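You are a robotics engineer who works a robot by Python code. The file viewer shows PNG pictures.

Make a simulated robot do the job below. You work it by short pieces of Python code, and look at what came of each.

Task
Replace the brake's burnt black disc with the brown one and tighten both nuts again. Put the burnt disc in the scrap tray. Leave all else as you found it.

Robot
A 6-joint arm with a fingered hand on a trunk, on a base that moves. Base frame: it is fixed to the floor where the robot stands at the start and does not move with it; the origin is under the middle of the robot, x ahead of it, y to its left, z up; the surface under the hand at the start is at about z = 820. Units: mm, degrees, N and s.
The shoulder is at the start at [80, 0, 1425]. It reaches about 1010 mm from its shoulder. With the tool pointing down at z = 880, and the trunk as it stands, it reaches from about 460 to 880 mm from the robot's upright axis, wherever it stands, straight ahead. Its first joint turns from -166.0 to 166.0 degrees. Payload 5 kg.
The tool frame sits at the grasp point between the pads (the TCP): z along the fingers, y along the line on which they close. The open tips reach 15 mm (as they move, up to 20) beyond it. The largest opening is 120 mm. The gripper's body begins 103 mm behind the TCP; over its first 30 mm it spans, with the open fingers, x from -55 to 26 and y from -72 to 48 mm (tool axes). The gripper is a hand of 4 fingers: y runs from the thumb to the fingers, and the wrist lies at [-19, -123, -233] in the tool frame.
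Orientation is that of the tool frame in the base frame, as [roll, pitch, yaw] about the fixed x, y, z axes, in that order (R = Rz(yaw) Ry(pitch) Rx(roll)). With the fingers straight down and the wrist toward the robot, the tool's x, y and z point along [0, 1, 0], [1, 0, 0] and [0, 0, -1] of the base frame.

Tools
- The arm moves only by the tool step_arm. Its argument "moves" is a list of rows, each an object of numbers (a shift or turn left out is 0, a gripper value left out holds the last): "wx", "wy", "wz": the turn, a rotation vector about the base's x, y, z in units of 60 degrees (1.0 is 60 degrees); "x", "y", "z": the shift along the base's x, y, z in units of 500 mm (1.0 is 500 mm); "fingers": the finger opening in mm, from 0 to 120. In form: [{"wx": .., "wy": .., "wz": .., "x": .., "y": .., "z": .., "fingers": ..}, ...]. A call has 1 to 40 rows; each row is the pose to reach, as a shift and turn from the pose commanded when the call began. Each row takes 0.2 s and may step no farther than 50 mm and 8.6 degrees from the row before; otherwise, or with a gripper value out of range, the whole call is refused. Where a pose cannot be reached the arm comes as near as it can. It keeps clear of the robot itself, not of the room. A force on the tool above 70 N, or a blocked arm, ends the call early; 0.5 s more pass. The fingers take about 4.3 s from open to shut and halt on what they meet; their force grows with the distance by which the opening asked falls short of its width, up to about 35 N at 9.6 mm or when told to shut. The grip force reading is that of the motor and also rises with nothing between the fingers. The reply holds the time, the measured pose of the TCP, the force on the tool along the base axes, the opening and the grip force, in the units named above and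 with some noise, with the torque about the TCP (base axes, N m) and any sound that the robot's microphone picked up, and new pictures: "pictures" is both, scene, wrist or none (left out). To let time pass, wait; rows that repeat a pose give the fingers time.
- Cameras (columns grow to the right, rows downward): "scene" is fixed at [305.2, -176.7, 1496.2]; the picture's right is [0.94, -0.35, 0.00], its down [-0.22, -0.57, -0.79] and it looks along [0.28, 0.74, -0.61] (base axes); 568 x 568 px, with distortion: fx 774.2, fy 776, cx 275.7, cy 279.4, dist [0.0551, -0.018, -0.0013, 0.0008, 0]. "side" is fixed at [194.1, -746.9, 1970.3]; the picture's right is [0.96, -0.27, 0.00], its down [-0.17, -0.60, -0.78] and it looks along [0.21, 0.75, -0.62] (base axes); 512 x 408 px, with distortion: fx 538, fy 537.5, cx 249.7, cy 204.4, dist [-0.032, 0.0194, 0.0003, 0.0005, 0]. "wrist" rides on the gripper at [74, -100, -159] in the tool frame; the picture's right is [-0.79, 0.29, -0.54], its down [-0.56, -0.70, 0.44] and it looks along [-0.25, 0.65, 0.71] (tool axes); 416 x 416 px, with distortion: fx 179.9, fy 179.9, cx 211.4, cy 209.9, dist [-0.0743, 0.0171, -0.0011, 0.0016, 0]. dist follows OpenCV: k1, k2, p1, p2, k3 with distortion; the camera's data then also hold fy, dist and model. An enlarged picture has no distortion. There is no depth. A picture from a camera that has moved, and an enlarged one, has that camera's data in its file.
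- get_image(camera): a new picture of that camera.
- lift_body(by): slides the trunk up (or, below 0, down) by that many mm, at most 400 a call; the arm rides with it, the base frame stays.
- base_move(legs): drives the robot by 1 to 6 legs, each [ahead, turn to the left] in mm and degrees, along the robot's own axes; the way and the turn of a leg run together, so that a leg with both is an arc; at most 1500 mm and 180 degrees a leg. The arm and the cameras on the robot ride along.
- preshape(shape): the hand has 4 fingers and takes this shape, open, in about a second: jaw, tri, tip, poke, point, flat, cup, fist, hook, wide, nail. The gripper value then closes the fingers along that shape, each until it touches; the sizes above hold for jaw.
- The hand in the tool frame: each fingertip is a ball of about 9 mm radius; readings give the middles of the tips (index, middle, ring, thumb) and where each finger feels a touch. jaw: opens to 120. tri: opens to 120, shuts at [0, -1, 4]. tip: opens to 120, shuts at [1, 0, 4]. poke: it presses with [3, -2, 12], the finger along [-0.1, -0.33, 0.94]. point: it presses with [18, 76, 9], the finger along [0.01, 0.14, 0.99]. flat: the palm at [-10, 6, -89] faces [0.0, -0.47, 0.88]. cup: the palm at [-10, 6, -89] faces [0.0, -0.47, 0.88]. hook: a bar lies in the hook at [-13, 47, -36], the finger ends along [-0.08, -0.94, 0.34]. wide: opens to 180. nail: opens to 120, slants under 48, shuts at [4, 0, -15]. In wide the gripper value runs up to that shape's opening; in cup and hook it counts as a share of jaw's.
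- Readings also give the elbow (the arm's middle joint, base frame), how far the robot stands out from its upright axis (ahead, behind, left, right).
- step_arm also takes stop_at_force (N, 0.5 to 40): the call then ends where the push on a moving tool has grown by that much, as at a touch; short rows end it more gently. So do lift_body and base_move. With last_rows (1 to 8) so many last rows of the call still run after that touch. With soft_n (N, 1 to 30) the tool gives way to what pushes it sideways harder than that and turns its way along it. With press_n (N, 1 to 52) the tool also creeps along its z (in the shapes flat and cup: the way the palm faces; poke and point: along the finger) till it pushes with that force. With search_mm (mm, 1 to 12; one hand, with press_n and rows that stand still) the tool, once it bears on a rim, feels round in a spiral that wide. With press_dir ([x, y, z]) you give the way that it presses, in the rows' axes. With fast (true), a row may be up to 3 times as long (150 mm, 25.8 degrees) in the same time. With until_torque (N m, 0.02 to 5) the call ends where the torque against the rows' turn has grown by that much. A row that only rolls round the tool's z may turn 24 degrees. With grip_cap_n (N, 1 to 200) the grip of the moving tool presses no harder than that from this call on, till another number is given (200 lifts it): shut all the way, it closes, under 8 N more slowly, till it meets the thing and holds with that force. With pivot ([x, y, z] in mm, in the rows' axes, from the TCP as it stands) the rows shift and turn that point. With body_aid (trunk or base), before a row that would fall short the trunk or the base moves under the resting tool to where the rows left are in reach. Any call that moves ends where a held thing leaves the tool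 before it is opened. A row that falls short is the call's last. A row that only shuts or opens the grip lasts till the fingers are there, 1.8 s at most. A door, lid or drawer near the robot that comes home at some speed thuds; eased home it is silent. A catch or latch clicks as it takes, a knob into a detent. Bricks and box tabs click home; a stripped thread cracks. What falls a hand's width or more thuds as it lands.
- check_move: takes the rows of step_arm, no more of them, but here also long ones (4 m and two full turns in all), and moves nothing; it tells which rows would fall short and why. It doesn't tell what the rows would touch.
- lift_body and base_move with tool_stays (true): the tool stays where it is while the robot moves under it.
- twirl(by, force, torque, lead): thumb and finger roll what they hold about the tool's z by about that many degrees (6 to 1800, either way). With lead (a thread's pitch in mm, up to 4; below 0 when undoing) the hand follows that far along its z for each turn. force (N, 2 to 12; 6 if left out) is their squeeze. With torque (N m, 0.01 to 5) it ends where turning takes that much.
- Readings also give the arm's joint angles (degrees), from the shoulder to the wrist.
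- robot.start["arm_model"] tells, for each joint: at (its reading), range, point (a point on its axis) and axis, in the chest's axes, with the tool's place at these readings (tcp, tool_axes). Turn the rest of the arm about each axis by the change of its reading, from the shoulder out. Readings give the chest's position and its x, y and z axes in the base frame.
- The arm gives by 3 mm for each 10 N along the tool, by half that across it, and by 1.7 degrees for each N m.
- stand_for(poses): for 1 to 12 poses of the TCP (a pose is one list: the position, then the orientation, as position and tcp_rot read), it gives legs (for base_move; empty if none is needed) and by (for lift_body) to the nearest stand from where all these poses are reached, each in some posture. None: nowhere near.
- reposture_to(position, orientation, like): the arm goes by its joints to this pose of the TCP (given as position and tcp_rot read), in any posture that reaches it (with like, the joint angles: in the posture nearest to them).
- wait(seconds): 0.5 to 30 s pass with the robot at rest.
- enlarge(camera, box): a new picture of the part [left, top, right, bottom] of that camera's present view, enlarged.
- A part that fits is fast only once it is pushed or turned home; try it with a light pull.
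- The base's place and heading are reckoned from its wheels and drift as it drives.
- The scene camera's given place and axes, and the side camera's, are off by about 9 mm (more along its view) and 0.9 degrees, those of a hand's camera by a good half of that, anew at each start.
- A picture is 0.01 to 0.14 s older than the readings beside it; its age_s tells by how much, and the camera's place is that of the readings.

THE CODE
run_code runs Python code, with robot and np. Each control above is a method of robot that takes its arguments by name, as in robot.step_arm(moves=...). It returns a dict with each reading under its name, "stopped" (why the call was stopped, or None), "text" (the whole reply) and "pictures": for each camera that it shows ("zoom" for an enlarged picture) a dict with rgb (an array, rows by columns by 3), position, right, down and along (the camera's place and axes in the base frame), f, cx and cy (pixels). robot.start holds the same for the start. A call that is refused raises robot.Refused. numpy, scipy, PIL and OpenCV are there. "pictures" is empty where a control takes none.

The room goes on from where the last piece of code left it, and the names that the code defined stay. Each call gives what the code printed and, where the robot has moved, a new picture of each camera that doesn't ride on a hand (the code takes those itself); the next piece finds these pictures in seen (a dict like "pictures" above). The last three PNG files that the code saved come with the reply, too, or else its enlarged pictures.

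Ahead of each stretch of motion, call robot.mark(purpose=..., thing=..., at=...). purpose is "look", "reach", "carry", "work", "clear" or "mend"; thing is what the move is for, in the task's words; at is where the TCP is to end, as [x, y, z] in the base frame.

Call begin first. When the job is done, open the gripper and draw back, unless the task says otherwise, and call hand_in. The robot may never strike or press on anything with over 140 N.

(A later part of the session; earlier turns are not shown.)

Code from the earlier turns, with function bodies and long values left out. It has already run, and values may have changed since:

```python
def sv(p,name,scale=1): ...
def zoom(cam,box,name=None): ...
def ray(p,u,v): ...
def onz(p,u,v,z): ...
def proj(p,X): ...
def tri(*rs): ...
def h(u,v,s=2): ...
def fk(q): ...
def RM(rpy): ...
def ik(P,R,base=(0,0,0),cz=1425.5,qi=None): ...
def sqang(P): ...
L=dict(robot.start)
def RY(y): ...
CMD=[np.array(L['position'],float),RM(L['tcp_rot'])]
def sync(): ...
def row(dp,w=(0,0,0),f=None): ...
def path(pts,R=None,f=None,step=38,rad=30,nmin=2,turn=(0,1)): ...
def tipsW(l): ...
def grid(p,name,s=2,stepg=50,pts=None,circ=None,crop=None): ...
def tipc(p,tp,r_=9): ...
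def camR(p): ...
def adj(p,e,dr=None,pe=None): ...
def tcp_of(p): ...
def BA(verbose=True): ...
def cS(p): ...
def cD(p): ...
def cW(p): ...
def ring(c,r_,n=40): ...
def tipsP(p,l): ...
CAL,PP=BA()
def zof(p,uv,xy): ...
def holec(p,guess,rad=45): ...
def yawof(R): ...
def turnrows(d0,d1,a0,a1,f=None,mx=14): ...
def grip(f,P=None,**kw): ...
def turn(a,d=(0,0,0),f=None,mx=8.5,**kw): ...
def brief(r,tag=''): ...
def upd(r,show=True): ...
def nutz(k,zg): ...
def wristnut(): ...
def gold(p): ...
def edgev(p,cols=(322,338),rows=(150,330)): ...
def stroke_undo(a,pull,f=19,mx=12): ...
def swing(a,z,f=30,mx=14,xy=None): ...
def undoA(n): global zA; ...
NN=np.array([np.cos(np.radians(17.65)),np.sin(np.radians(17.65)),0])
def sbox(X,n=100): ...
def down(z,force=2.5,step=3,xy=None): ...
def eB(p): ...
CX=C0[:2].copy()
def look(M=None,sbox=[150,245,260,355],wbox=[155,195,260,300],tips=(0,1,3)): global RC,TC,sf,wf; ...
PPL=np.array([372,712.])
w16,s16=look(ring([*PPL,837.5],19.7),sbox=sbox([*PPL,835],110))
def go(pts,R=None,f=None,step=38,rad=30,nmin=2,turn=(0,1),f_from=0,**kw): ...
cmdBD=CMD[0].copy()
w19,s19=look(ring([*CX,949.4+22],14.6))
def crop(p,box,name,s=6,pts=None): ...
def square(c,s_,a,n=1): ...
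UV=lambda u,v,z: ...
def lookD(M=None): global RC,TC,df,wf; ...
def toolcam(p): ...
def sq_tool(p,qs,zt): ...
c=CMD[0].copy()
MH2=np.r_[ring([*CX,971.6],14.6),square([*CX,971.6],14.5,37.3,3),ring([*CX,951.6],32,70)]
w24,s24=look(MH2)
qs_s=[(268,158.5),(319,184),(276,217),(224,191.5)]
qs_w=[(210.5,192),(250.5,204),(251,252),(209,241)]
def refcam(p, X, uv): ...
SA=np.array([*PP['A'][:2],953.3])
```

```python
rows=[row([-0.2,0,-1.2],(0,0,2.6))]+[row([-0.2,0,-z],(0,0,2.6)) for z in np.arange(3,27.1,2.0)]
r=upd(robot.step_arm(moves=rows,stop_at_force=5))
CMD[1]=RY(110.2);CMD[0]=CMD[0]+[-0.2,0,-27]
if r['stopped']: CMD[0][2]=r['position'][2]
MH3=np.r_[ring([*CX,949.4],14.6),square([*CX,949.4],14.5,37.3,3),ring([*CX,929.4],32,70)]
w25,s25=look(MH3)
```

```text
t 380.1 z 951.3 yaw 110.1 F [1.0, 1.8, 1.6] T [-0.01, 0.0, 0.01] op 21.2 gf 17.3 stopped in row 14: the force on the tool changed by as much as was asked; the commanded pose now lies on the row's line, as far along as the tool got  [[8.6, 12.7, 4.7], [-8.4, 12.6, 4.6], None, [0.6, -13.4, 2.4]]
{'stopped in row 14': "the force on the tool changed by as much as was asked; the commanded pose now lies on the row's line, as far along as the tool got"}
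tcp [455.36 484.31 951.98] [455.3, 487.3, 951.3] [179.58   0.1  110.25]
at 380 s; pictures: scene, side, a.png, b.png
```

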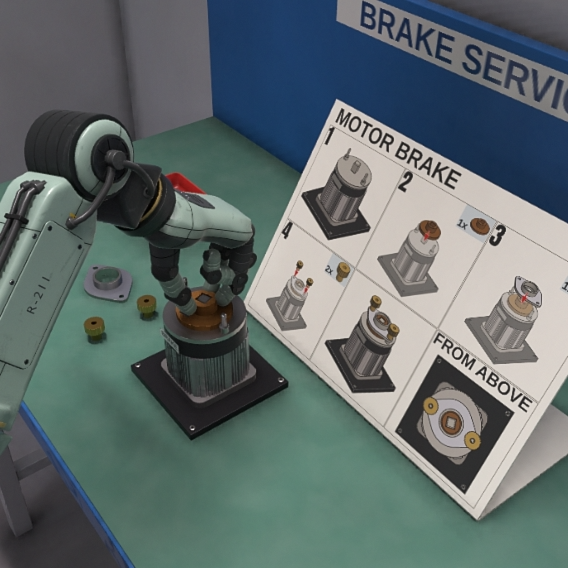

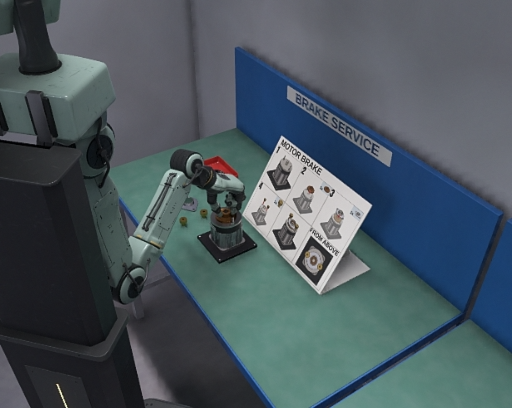

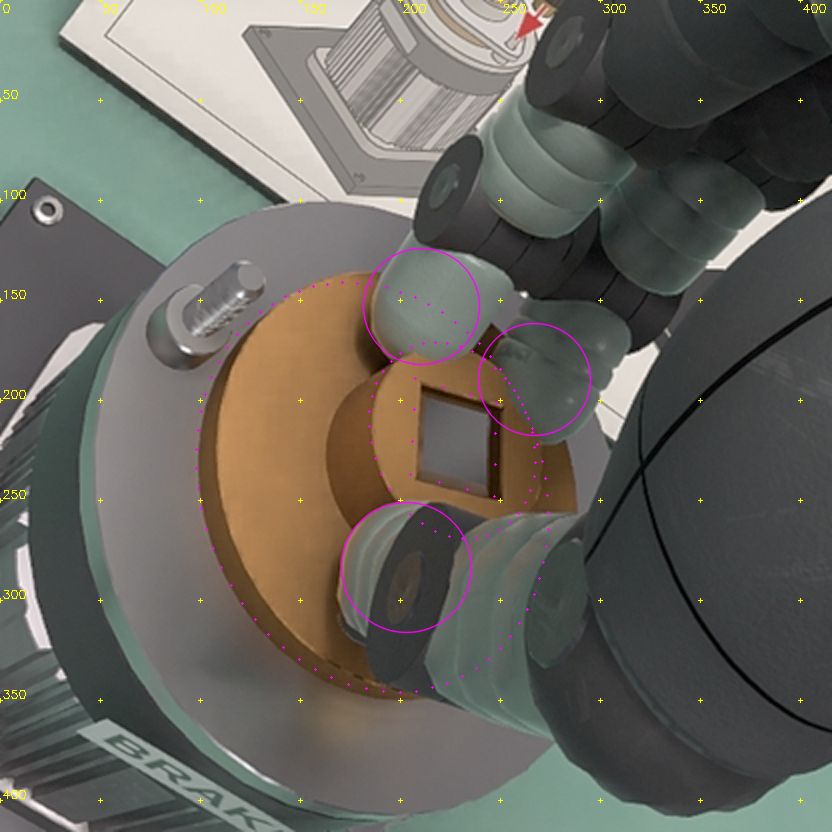

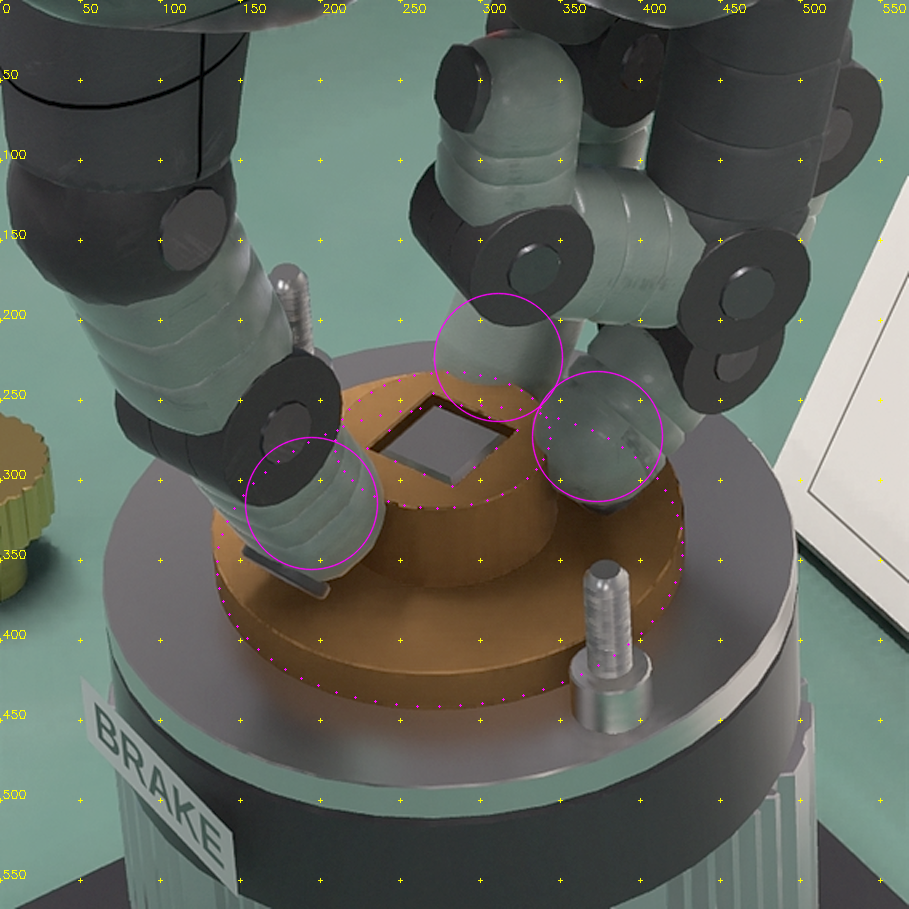

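```python
robot.mark(purpose='clear',thing='brown disc',at=[*CX,952])
grip(34)
robot.mark(purpose='reach',thing='brake plate',at=[*PPL,839])
c=CMD[0].copy();G3=PPL+2.0*NN[:2]
go([[*c[:2],990],[420,590,985],[*G3,900],[*G3,848]],RY(107.6),f=57,rad=36)
print(L['fingertips'])
w26,s26=look(ring([*PPL,837.7],19.7),sbox=sbox([*PPL,835],110))
sND=zoom('scene',[155,255,250,350]);grid(sND,'c.png',s=1.6,pts=proj(cS(sND),MH3))
```

```text
t 381.6 z 951.1 yaw 110.1 F [0.76, 0.59, 0.48] T [-0.02, -0.02, -0.04] op 35.9 gf 0.1   
 t 384.4 z 847.8 yaw 107.9 F [0.5, 0.4, -0.3] T [-0.01, 0.02, 0.02] op 56.1 gf 0.0   
[[11.0, 37.1, 5.1], [-11.1, 37.7, 5.2], [-32.7, -7.7, -65.5], [0.0, -39.0, 2.7]]
tcp [373.38 714.64 848.35] [374.0, 715.4, 847.8] [-179.94   -0.06  107.78]
at 384 s; pictures: scene, side, a.png, b.png, c.png
```

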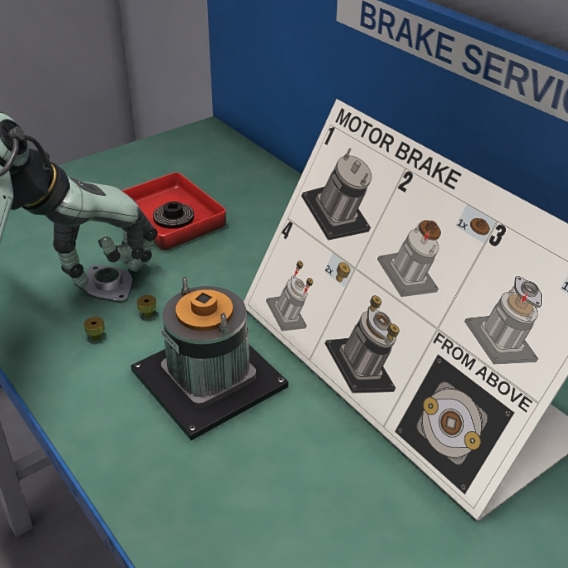

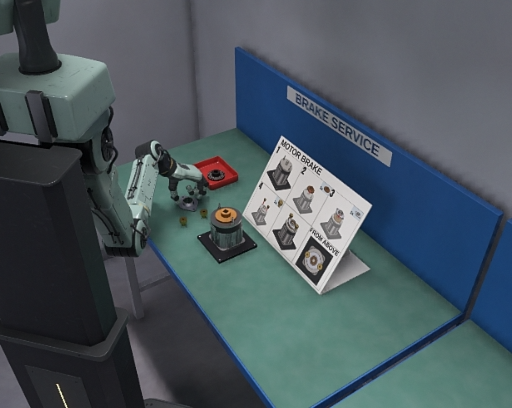

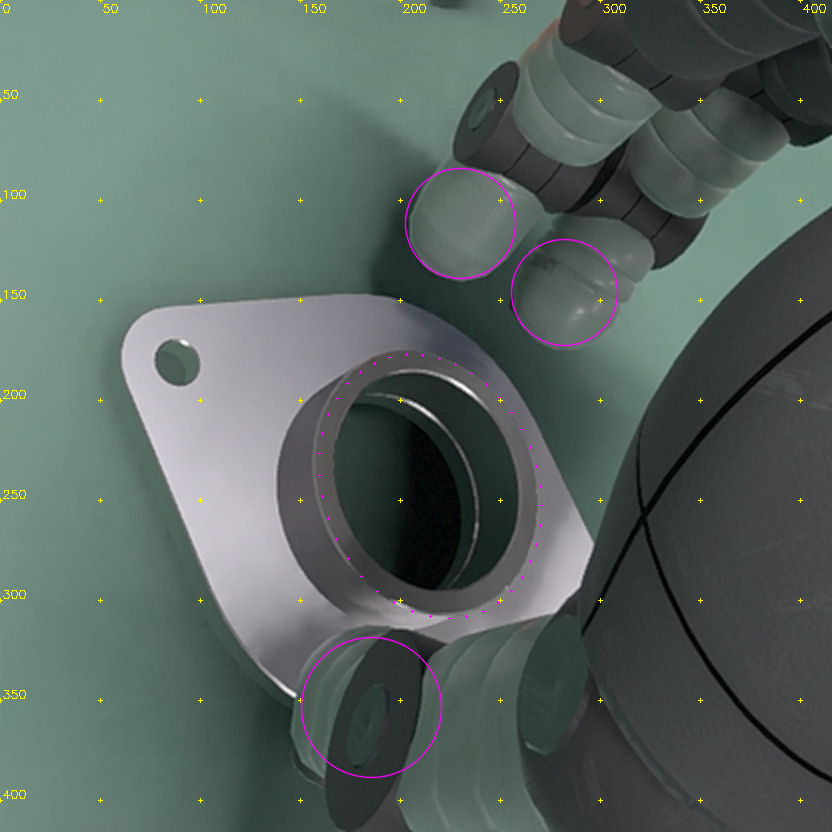

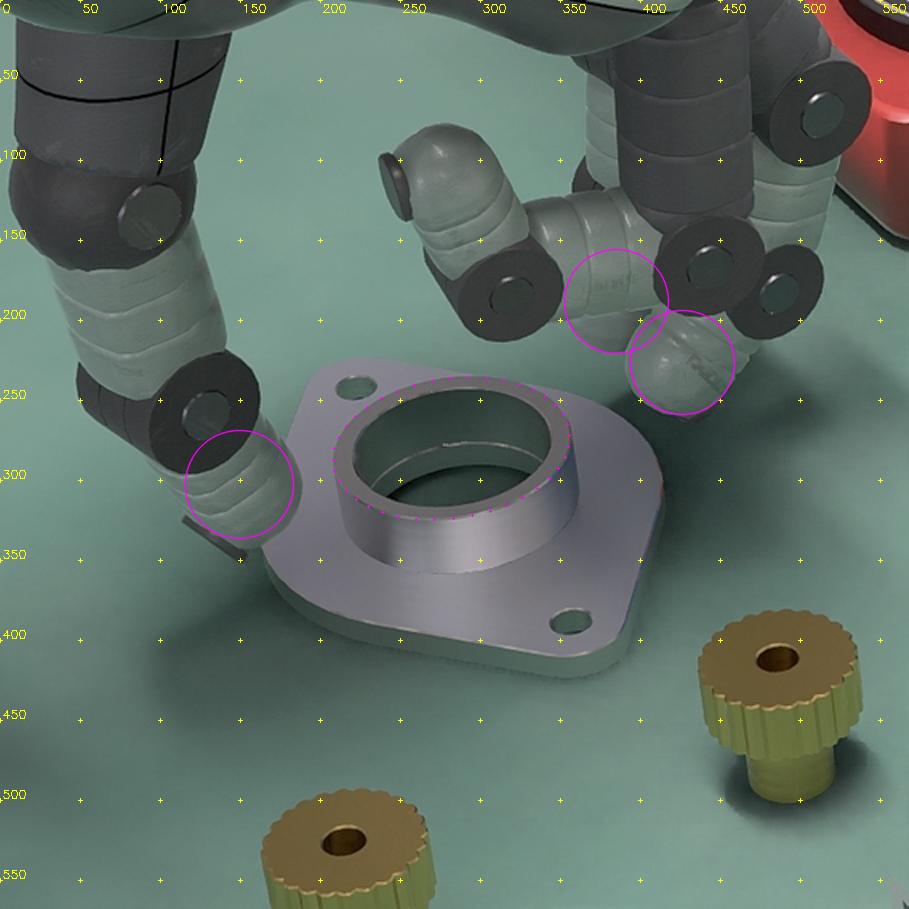

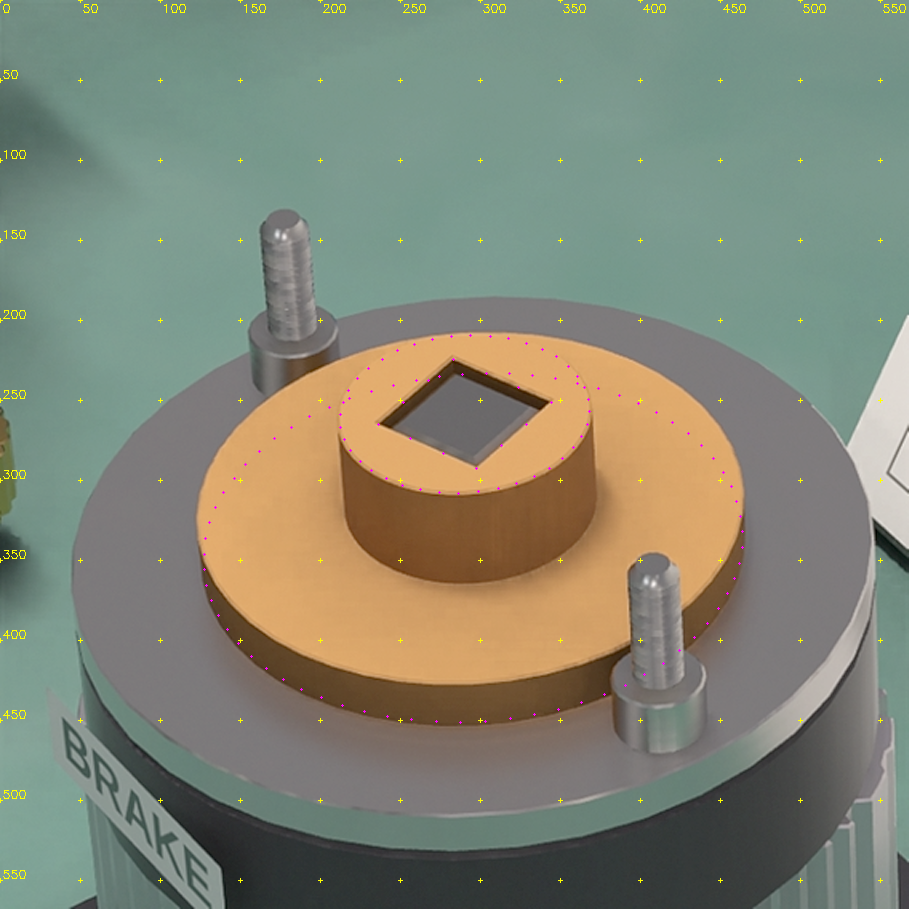

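```python
down(838.6,force=2.5,step=3,xy=G3+[0.6,-0.2])
w27a=zoom('wrist',[155,195,260,300]);print(tcp_of(w27a)[0],L['position'])
assert L['position'][2]<840.6
grip(31);print(L['fingertips'])
w27,s27=look(ring([*PPL,837.7],19.7),sbox=sbox([*PPL,835],110))
```

```text
t 385.6 z 838.9 yaw 107.9 F [0.2, -0.1, 0.6] T [0.01, 0.0, 0.01] op 56.1 gf 0.0   
[371.95 714.33 838.87] [373.3, 714.1, 838.9]
 t 386.9 z 838.8 yaw 107.9 F [0.18, 0.1, 0.19] T [-0.04, -0.03, 0.04] op 38.9 gf 26.3   [[7.9, 18.7, 2.8], [-7.0, 32.4, 15.4], None, [2.1, -33.7, 13.2]]
[[11.4, 24.5, 4.0], [-11.1, 34.5, 4.5], [-32.7, -7.8, -73.1], [0.4, -30.0, 3.2]]
tcp [371.88 714.57 839.51] [373.4, 715.7, 838.8] [180.    -0.06 107.86]
at 387 s; pictures: scene, side, a.png, b.png
```

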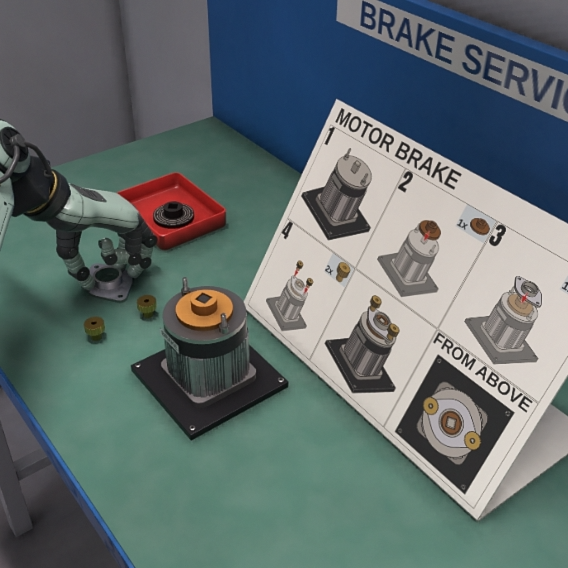

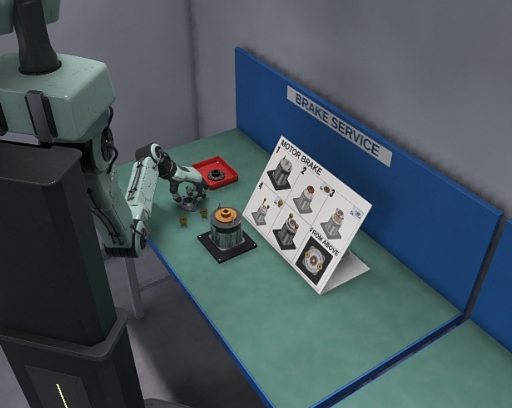

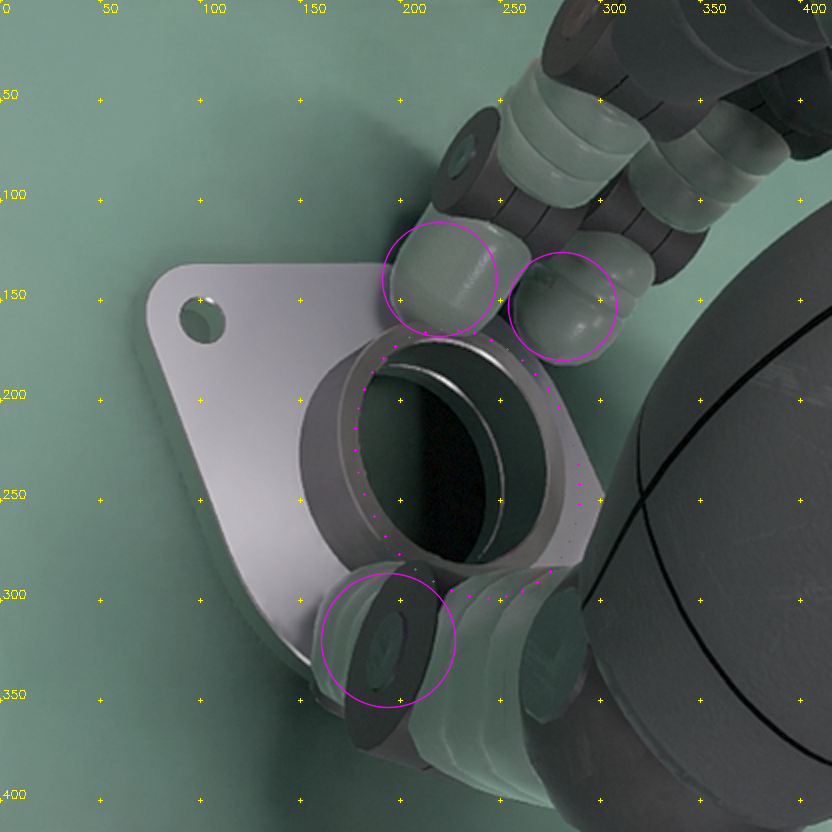

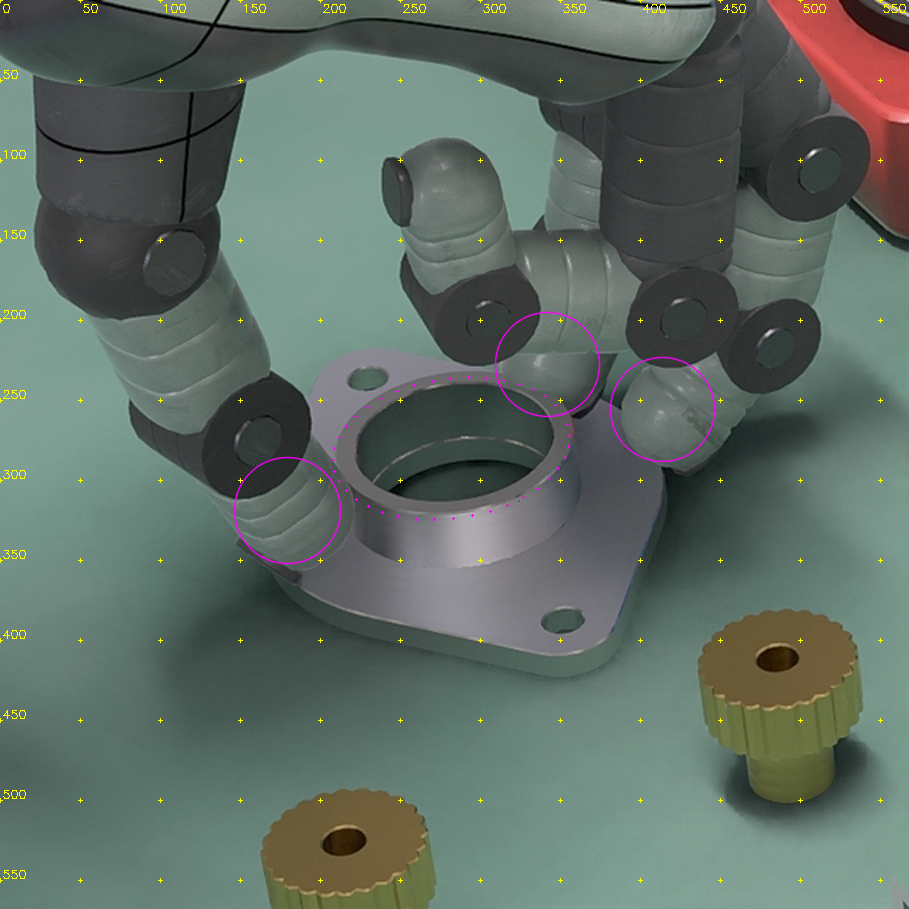

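```python
robot.mark(purpose='carry',thing='brake plate',at=[*CX,955])
go([CMD[0]+[0,0,10]],step=5);print(L['fingertips'])
w28,s28=look(ring([*PPL,847.7],19.7),sbox=sbox([*PPL,835],110))
```

```text
t 388.0 z 848.1 yaw 107.9 F [-0.3, -0.8, -1.5] T [0.03, -0.02, 0.01] op 36.3 gf 16.7   [[8.2, 17.3, 3.9], [-6.0, 31.1, 15.8], None, [2.5, -22.2, 5.0]]
[[10.4, 23.5, 3.4], [-12.7, 33.9, 5.9], [-33.8, -4.8, -78.6], [-0.2, -27.7, 2.5]]
tcp [372.84 713.37 849.01] [373.4, 714.0, 848.1] [-179.9    -0.02  107.87]
at 388 s; pictures: scene, side, a.png, b.png
```

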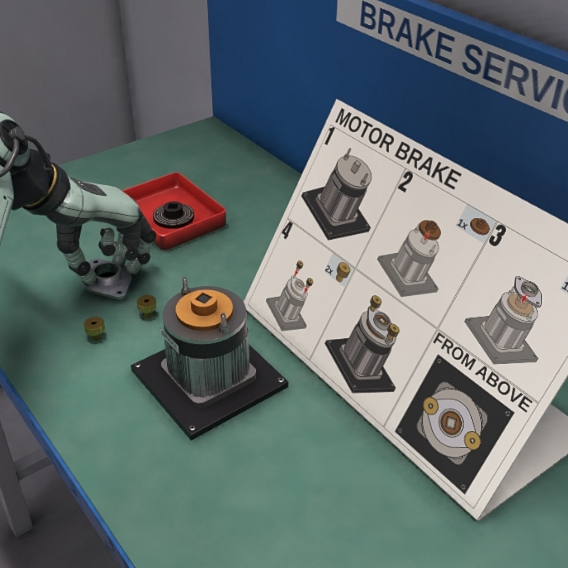

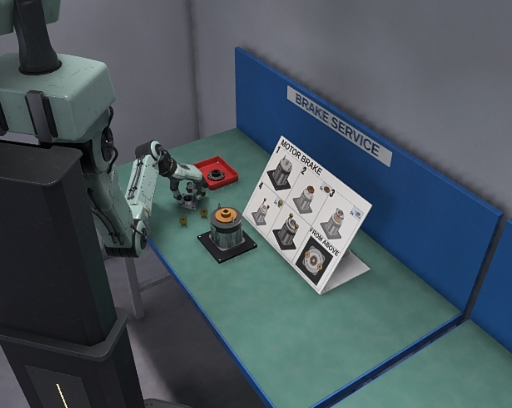

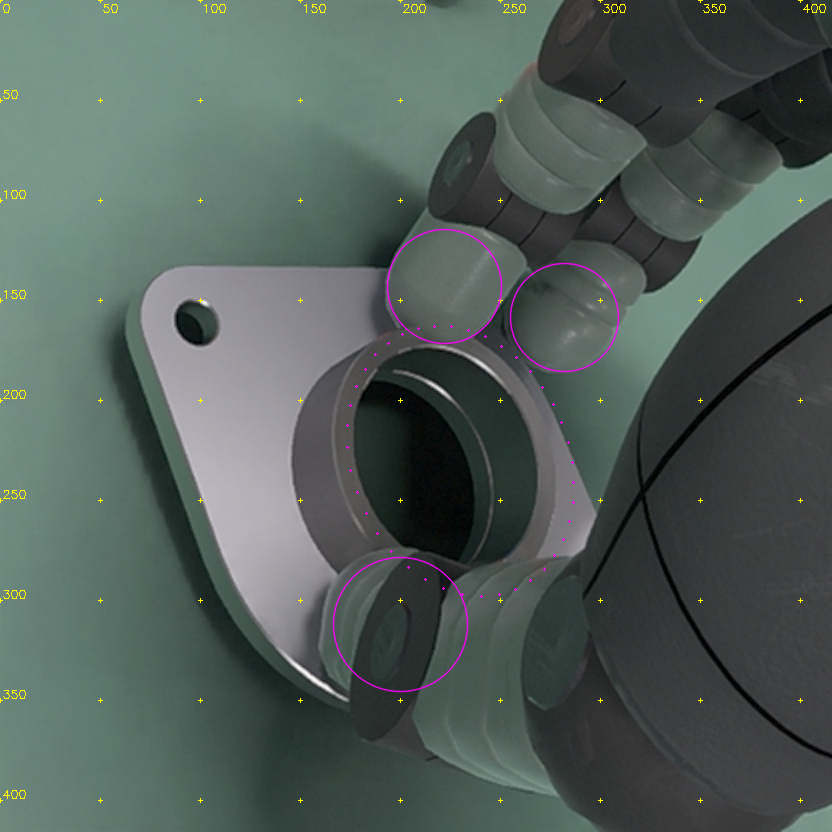

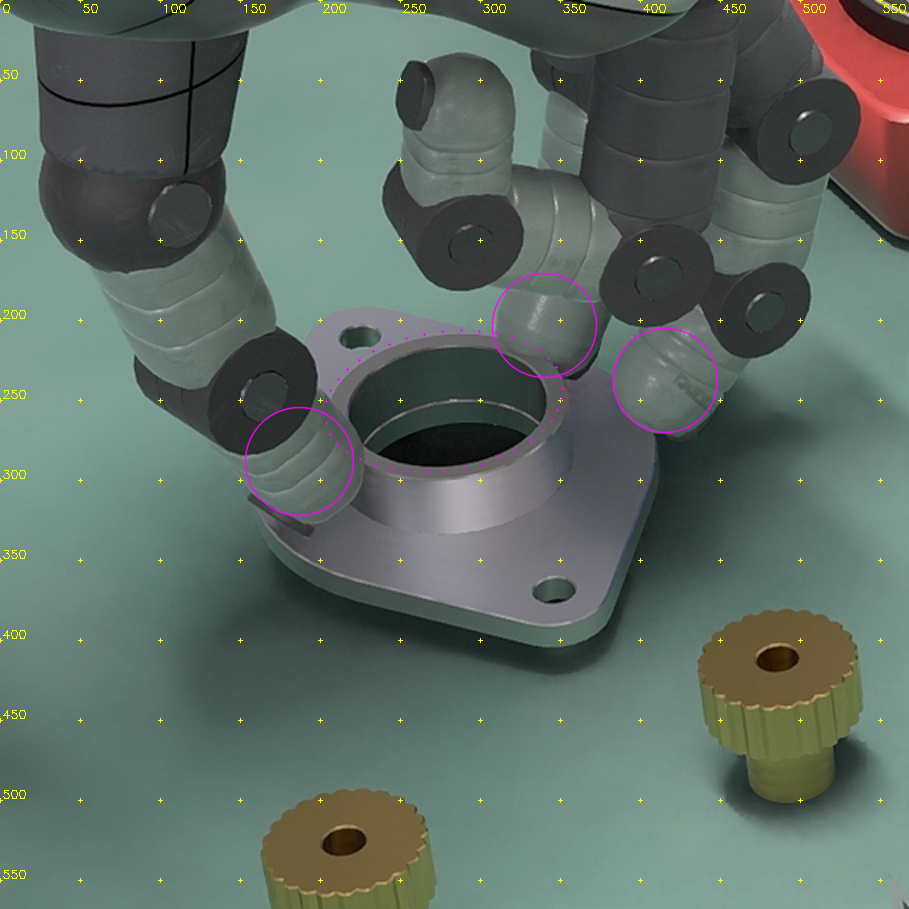

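```python
robot.mark(purpose='mend',thing='brake plate',at=[*G3,837])
down(838,force=3,step=2.5)
grip(58);print(L['fingertips'])
w29,s29=look(ring([*PPL,837.7],19.7),sbox=sbox([*PPL,835],110))
```

```text
t 389.8 z 841.4 yaw 107.8 F [0.9, -1.0, 1.1] T [0.02, -0.09, -0.02] op 33.9 gf 13.1 stopped in row 5: the force on the tool changed by as much as was asked; the commanded pose now lies on the row's line, as far along as the tool got  [[8.5, 18.8, 3.6], [-9.7, 18.0, 4.3], None, [2.0, -19.1, 3.9]]
{'stopped in row 5': "the force on the tool changed by as much as was asked; the commanded pose now lies on the row's line, as far along as the tool got"}
 t 391.5 z 841.1 yaw 107.7 F [0.04, 0.18, 0.27] T [-0.01, 0.0, 0.01] op 57.1 gf 0.0   
[[11.7, 36.2, 4.4], [-11.1, 37.9, 4.7], [-33.3, -8.2, -66.4], [0.0, -39.4, 2.8]]
tcp [374.77 713.6  840.81] [374.8, 715.3, 841.1] [179.77  -0.23 107.76]
at 392 s; pictures: scene, side, a.png, b.png
```

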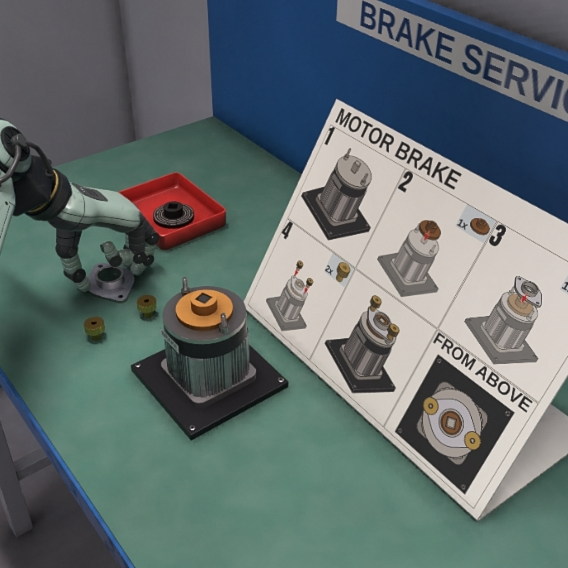

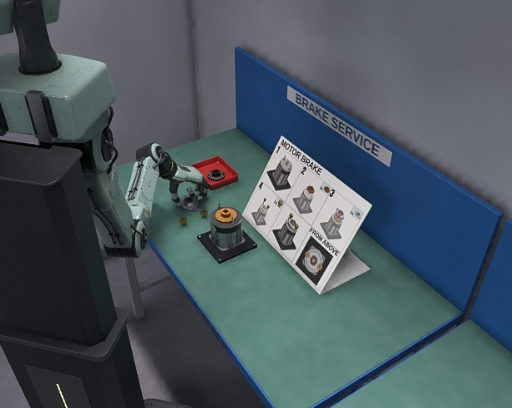

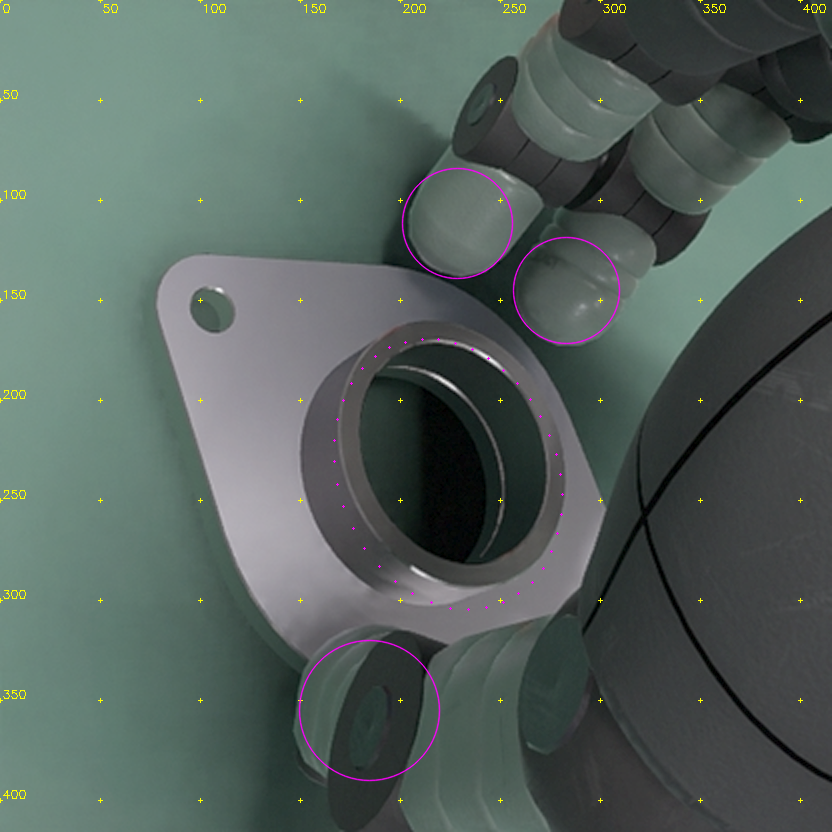

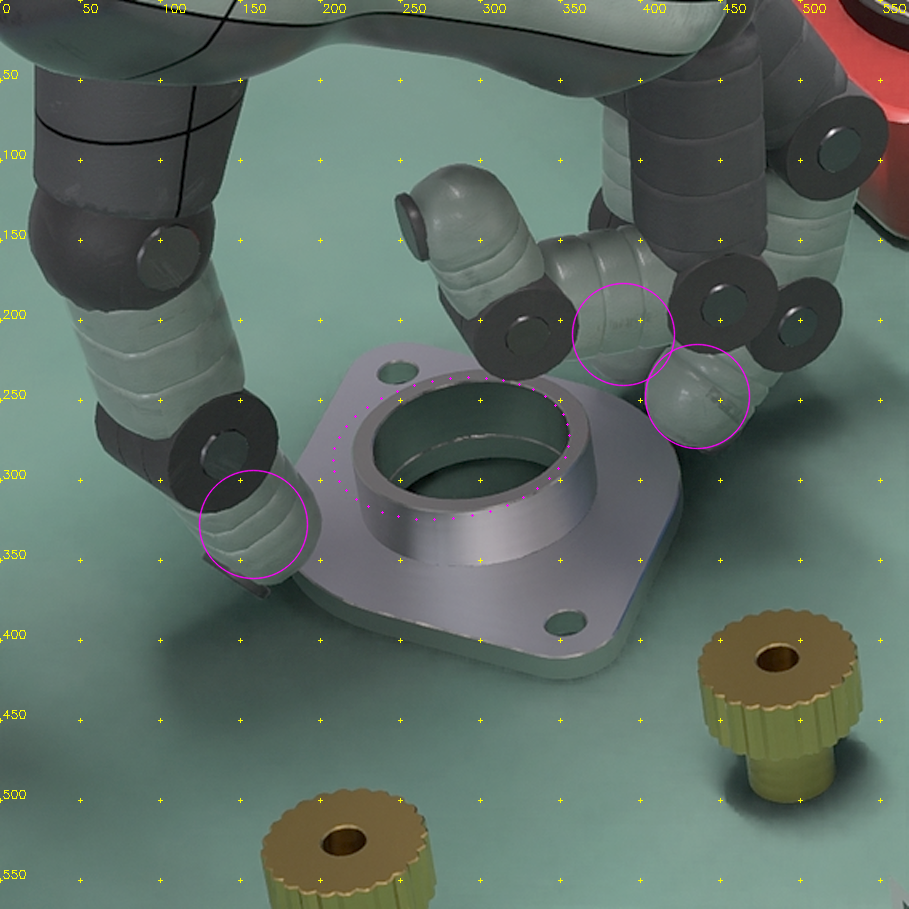

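```python
a,b=[onz(cS(s29),*q,825.7) for q in [(248.5,232),(353,389)]];ya=np.degrees(np.arctan2(*(a-b)[1::-1]));print(a,b,(a+b)/2,ya,np.linalg.norm(a-b))
cb=onz(toolcam(w29),226,226,3.5);ch=onz(toolcam(w29),106,154,15.4);print(cb,ch)
print('first grip',onz(toolcam(w16),229,226,1.7),onz(toolcam(w16),100.5,166.5,13.6))
d=CMD[1]@np.array([cb[0],cb[1]+0.7,0]);d[2]=0;print(d)
da=ya-107.6
rows=[row(d,(0,0,da))]+[row(d+[0,0,-z],(0,0,da)) for z in (1.5,3,4.5,6,7.5)]
r=upd(robot.step_arm(moves=rows,stop_at_force=2.5))
CMD[1]=RY(ya);CMD[0]=CMD[0]+d+[0,0,-7.5]
if r['stopped']: CMD[0][2]=r['position'][2]
w30,s30=look(None,sbox=sbox([*PPL,835],110))
```

```text
[368.04 752.64 825.7 ] [382.85 674.15 825.7 ] [375.44 713.4  825.7 ] 100.68685333039508 79.87575853314105
[-0.05 -0.72  3.5 ] [39.06  5.17 15.4 ]
first grip [-0.1  -1.26  1.7 ] [39.26 -0.34 13.6 ]
[-0.   -0.05  0.  ]
 t 393.5 z 837.0 yaw 101.0 F [0.1, 0.0, 1.9] T [0.04, 0.03, -0.01] op 58.5 gf 0.1 stopped in row 6: the force on the tool changed by as much as was asked; the commanded pose now lies on the row's line, as far along as the tool got  [[8.8, 32.9, 11.0], None, None, [0.6, -33.5, 11.4]]
{'stopped in row 6': "the force on the tool changed by as much as was asked; the commanded pose now lies on the row's line, as far along as the tool got"}
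tcp [375.87 712.32 837.09] [375.7, 714.2, 837.0] [179.94  -0.24 100.82]
at 393 s; pictures: scene, side, a.png, b.png
```

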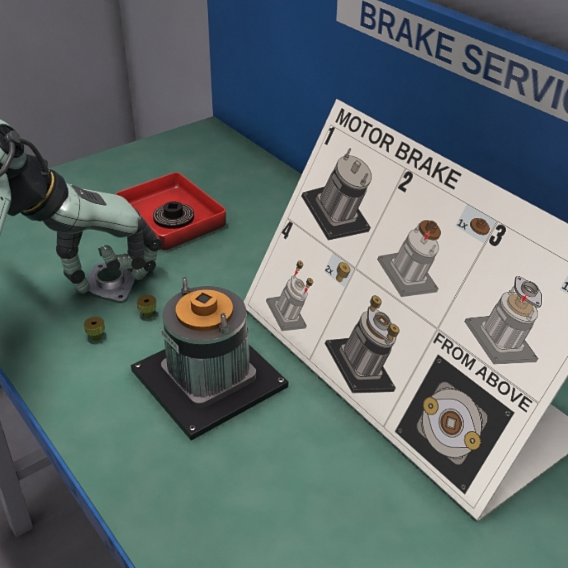

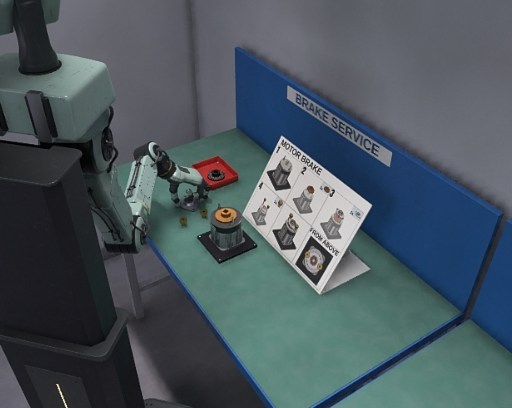

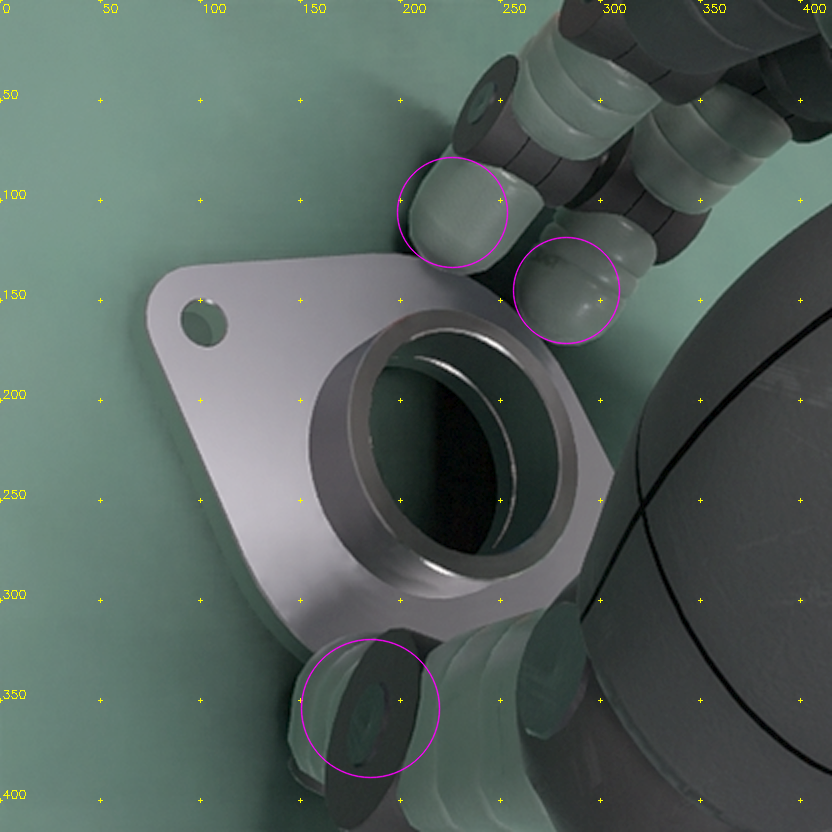

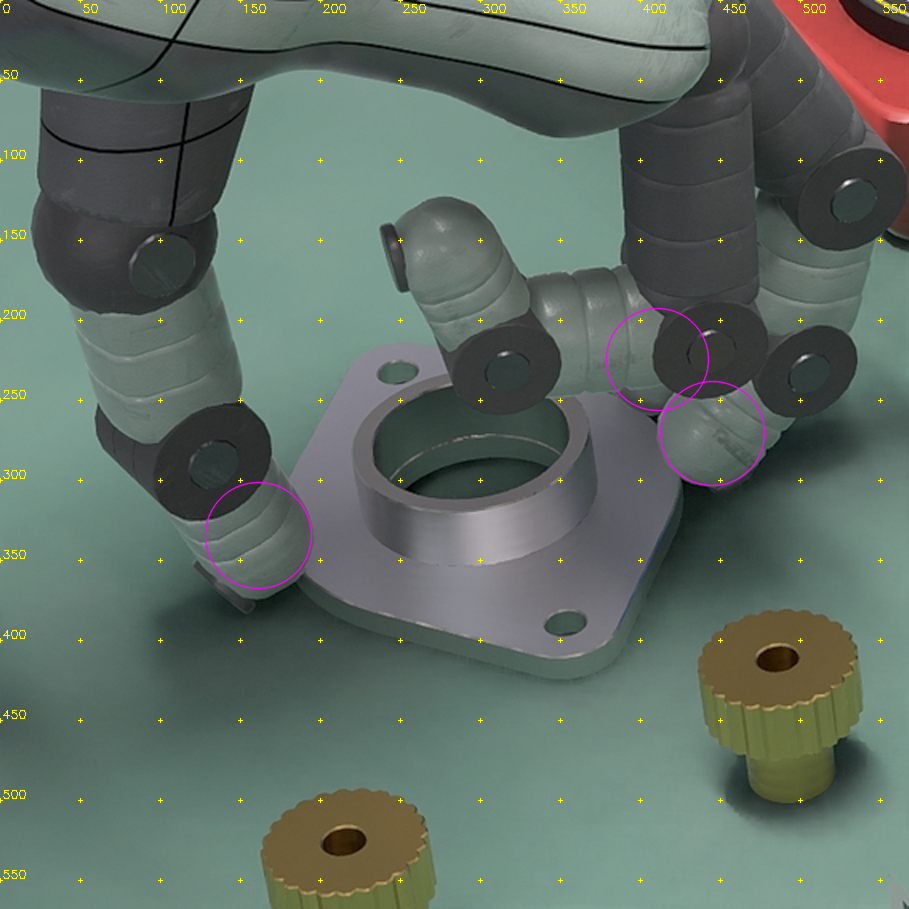

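```python
r=upd(robot.step_arm(moves=[row([0,0,3]),row([0,0,5.5]),row([0,0,5.5],f=37)]));CMD[0]=CMD[0]+[0,0,5.5];print(L['fingertips'])
down(836,force=3,step=1.5);print(L['fingertips'])
grip(25);print(L['fingertips'])
w31,s31=look(None,sbox=sbox([*PPL,835],110))
```

```text
t 395.9 z 839.5 yaw 101.0 F [0.6, 0.6, -0.3] T [0.0, 0.0, 0.0] op 35.8 gf 3.9   [[7.9, 19.6, 3.6], [-7.9, 20.5, 4.5], None, [1.1, -18.5, 4.1]]
[[11.2, 26.1, 5.6], [-11.1, 26.4, 3.9], [-32.6, -8.9, -71.1], [-0.2, -27.0, 2.5]]
 t 397.0 z 839.8 yaw 101.0 F [0.0, 0.3, 0.7] T [0.0, 0.02, 0.01] op 35.4 gf 0.7 stopped in row 3: the force on the tool changed by as much as was asked; the commanded pose now lies on the row's line, as far along as the tool got  [[8.8, 19.2, 4.8], [-7.3, 18.7, 3.0], None, [1.4, -23.9, 7.6]]
{'stopped in row 3': "the force on the tool changed by as much as was asked; the commanded pose now lies on the row's line, as far along as the tool got"}
[[11.8, 26.0, 5.2], [-11.1, 26.4, 3.9], [-32.6, -7.3, -68.6], [0.0, -28.8, 3.9]]
 t 397.9 z 839.5 yaw 101.0 F [0.15, -0.13, 0.76] T [0.01, 0.05, 0.0] op 30.3 gf 26.9   [[8.9, 20.2, 4.5], [-8.2, 19.5, 3.6], None, [0.6, -17.8, 3.1]]
[[11.8, 25.3, 4.7], [-12.2, 24.7, 3.7], [-33.1, -5.8, -74.3], [0.9, -24.4, 3.3]]
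tcp [374.76 714.36 840.14] [374.6, 715.5, 839.5] [-179.95   -0.06  100.92]
at 398 s; pictures: scene, side, a.png, b.png
```

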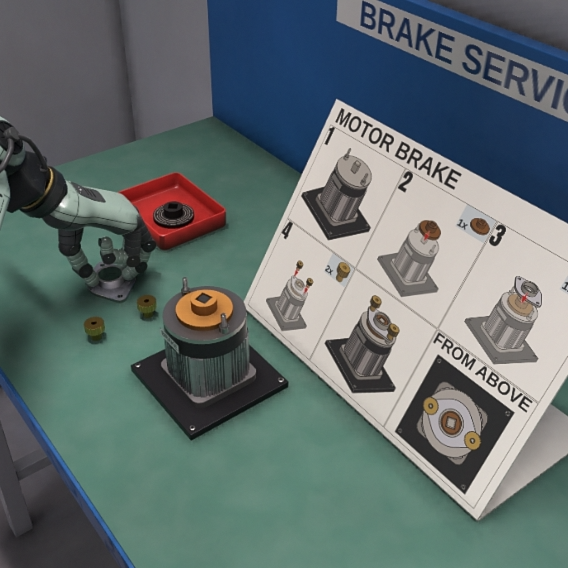

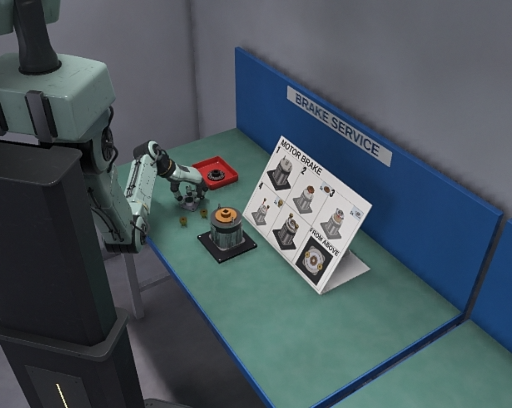

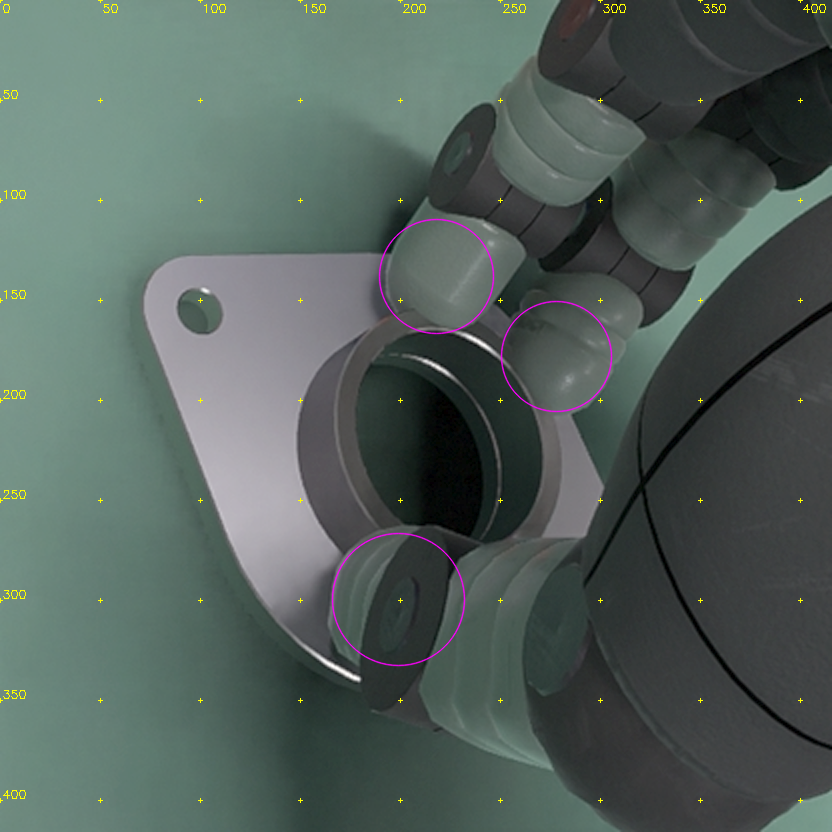

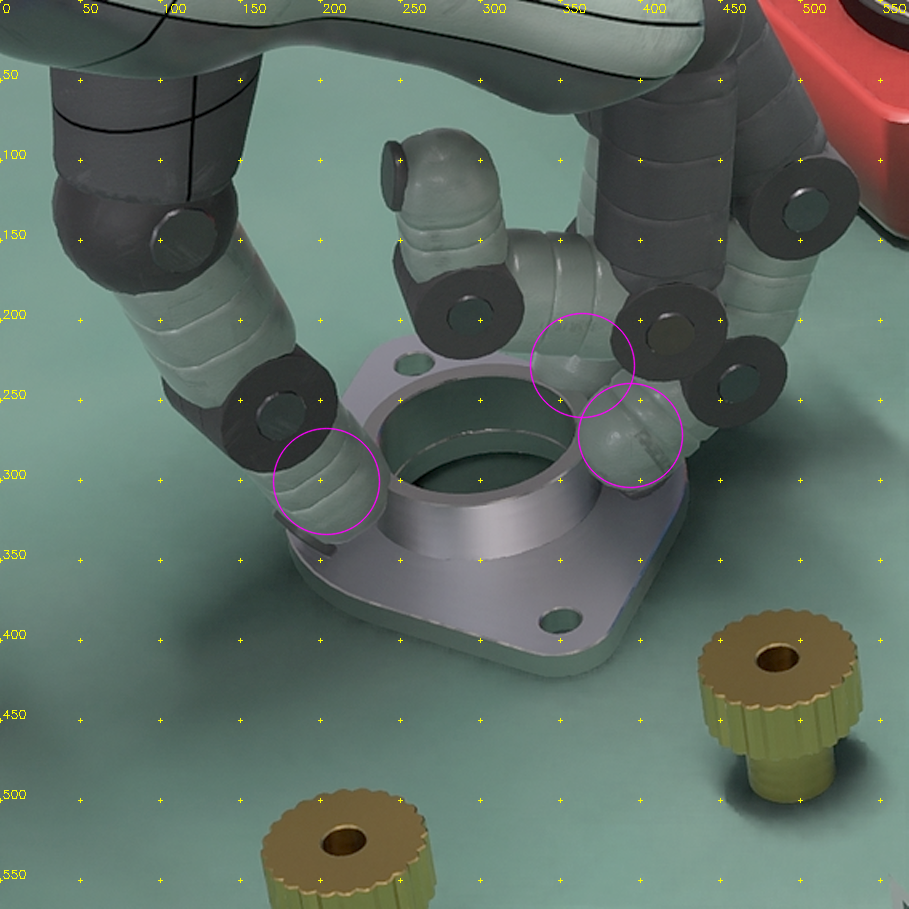

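```python
a,b=[onz(cS(s31),*q,825.7) for q in [(258.5,227),(350,387.5)]];yb=np.degrees(np.arctan2(*(a-b)[1::-1]));print((a+b)/2,yb,CMD[0],yawof(CMD[1]))
robot.mark(purpose='carry',thing='brake plate',at=[*CX,956])
go([CMD[0]+[0,0,14]],step=6);print(L['fingertips'])
w32,s32=look(None,sbox=sbox([*PPL,835],110))
```

```text
[376.64 714.55 825.7 ] 98.0314480533455 [374.5  712.36 839.8 ] 100.6868533303951
 t 399.2 z 854.8 yaw 101.0 F [-0.6, -0.4, -2.0] T [-0.01, 0.02, 0.0] op 28.1 gf 11.5   [[7.1, 16.5, 5.7], [-6.1, 15.6, 7.4], None, [-3.8, -21.1, 12.7]]
[[11.5, 21.3, 3.3], [-10.9, 20.2, 2.9], [-32.9, -4.8, -78.0], [-0.4, -20.1, 2.4]]
tcp [374.95 713.98 854.86] [374.4, 714.0, 854.8] [179.91  -0.23 100.81]
at 399 s; pictures: scene, side, a.png, b.png
```

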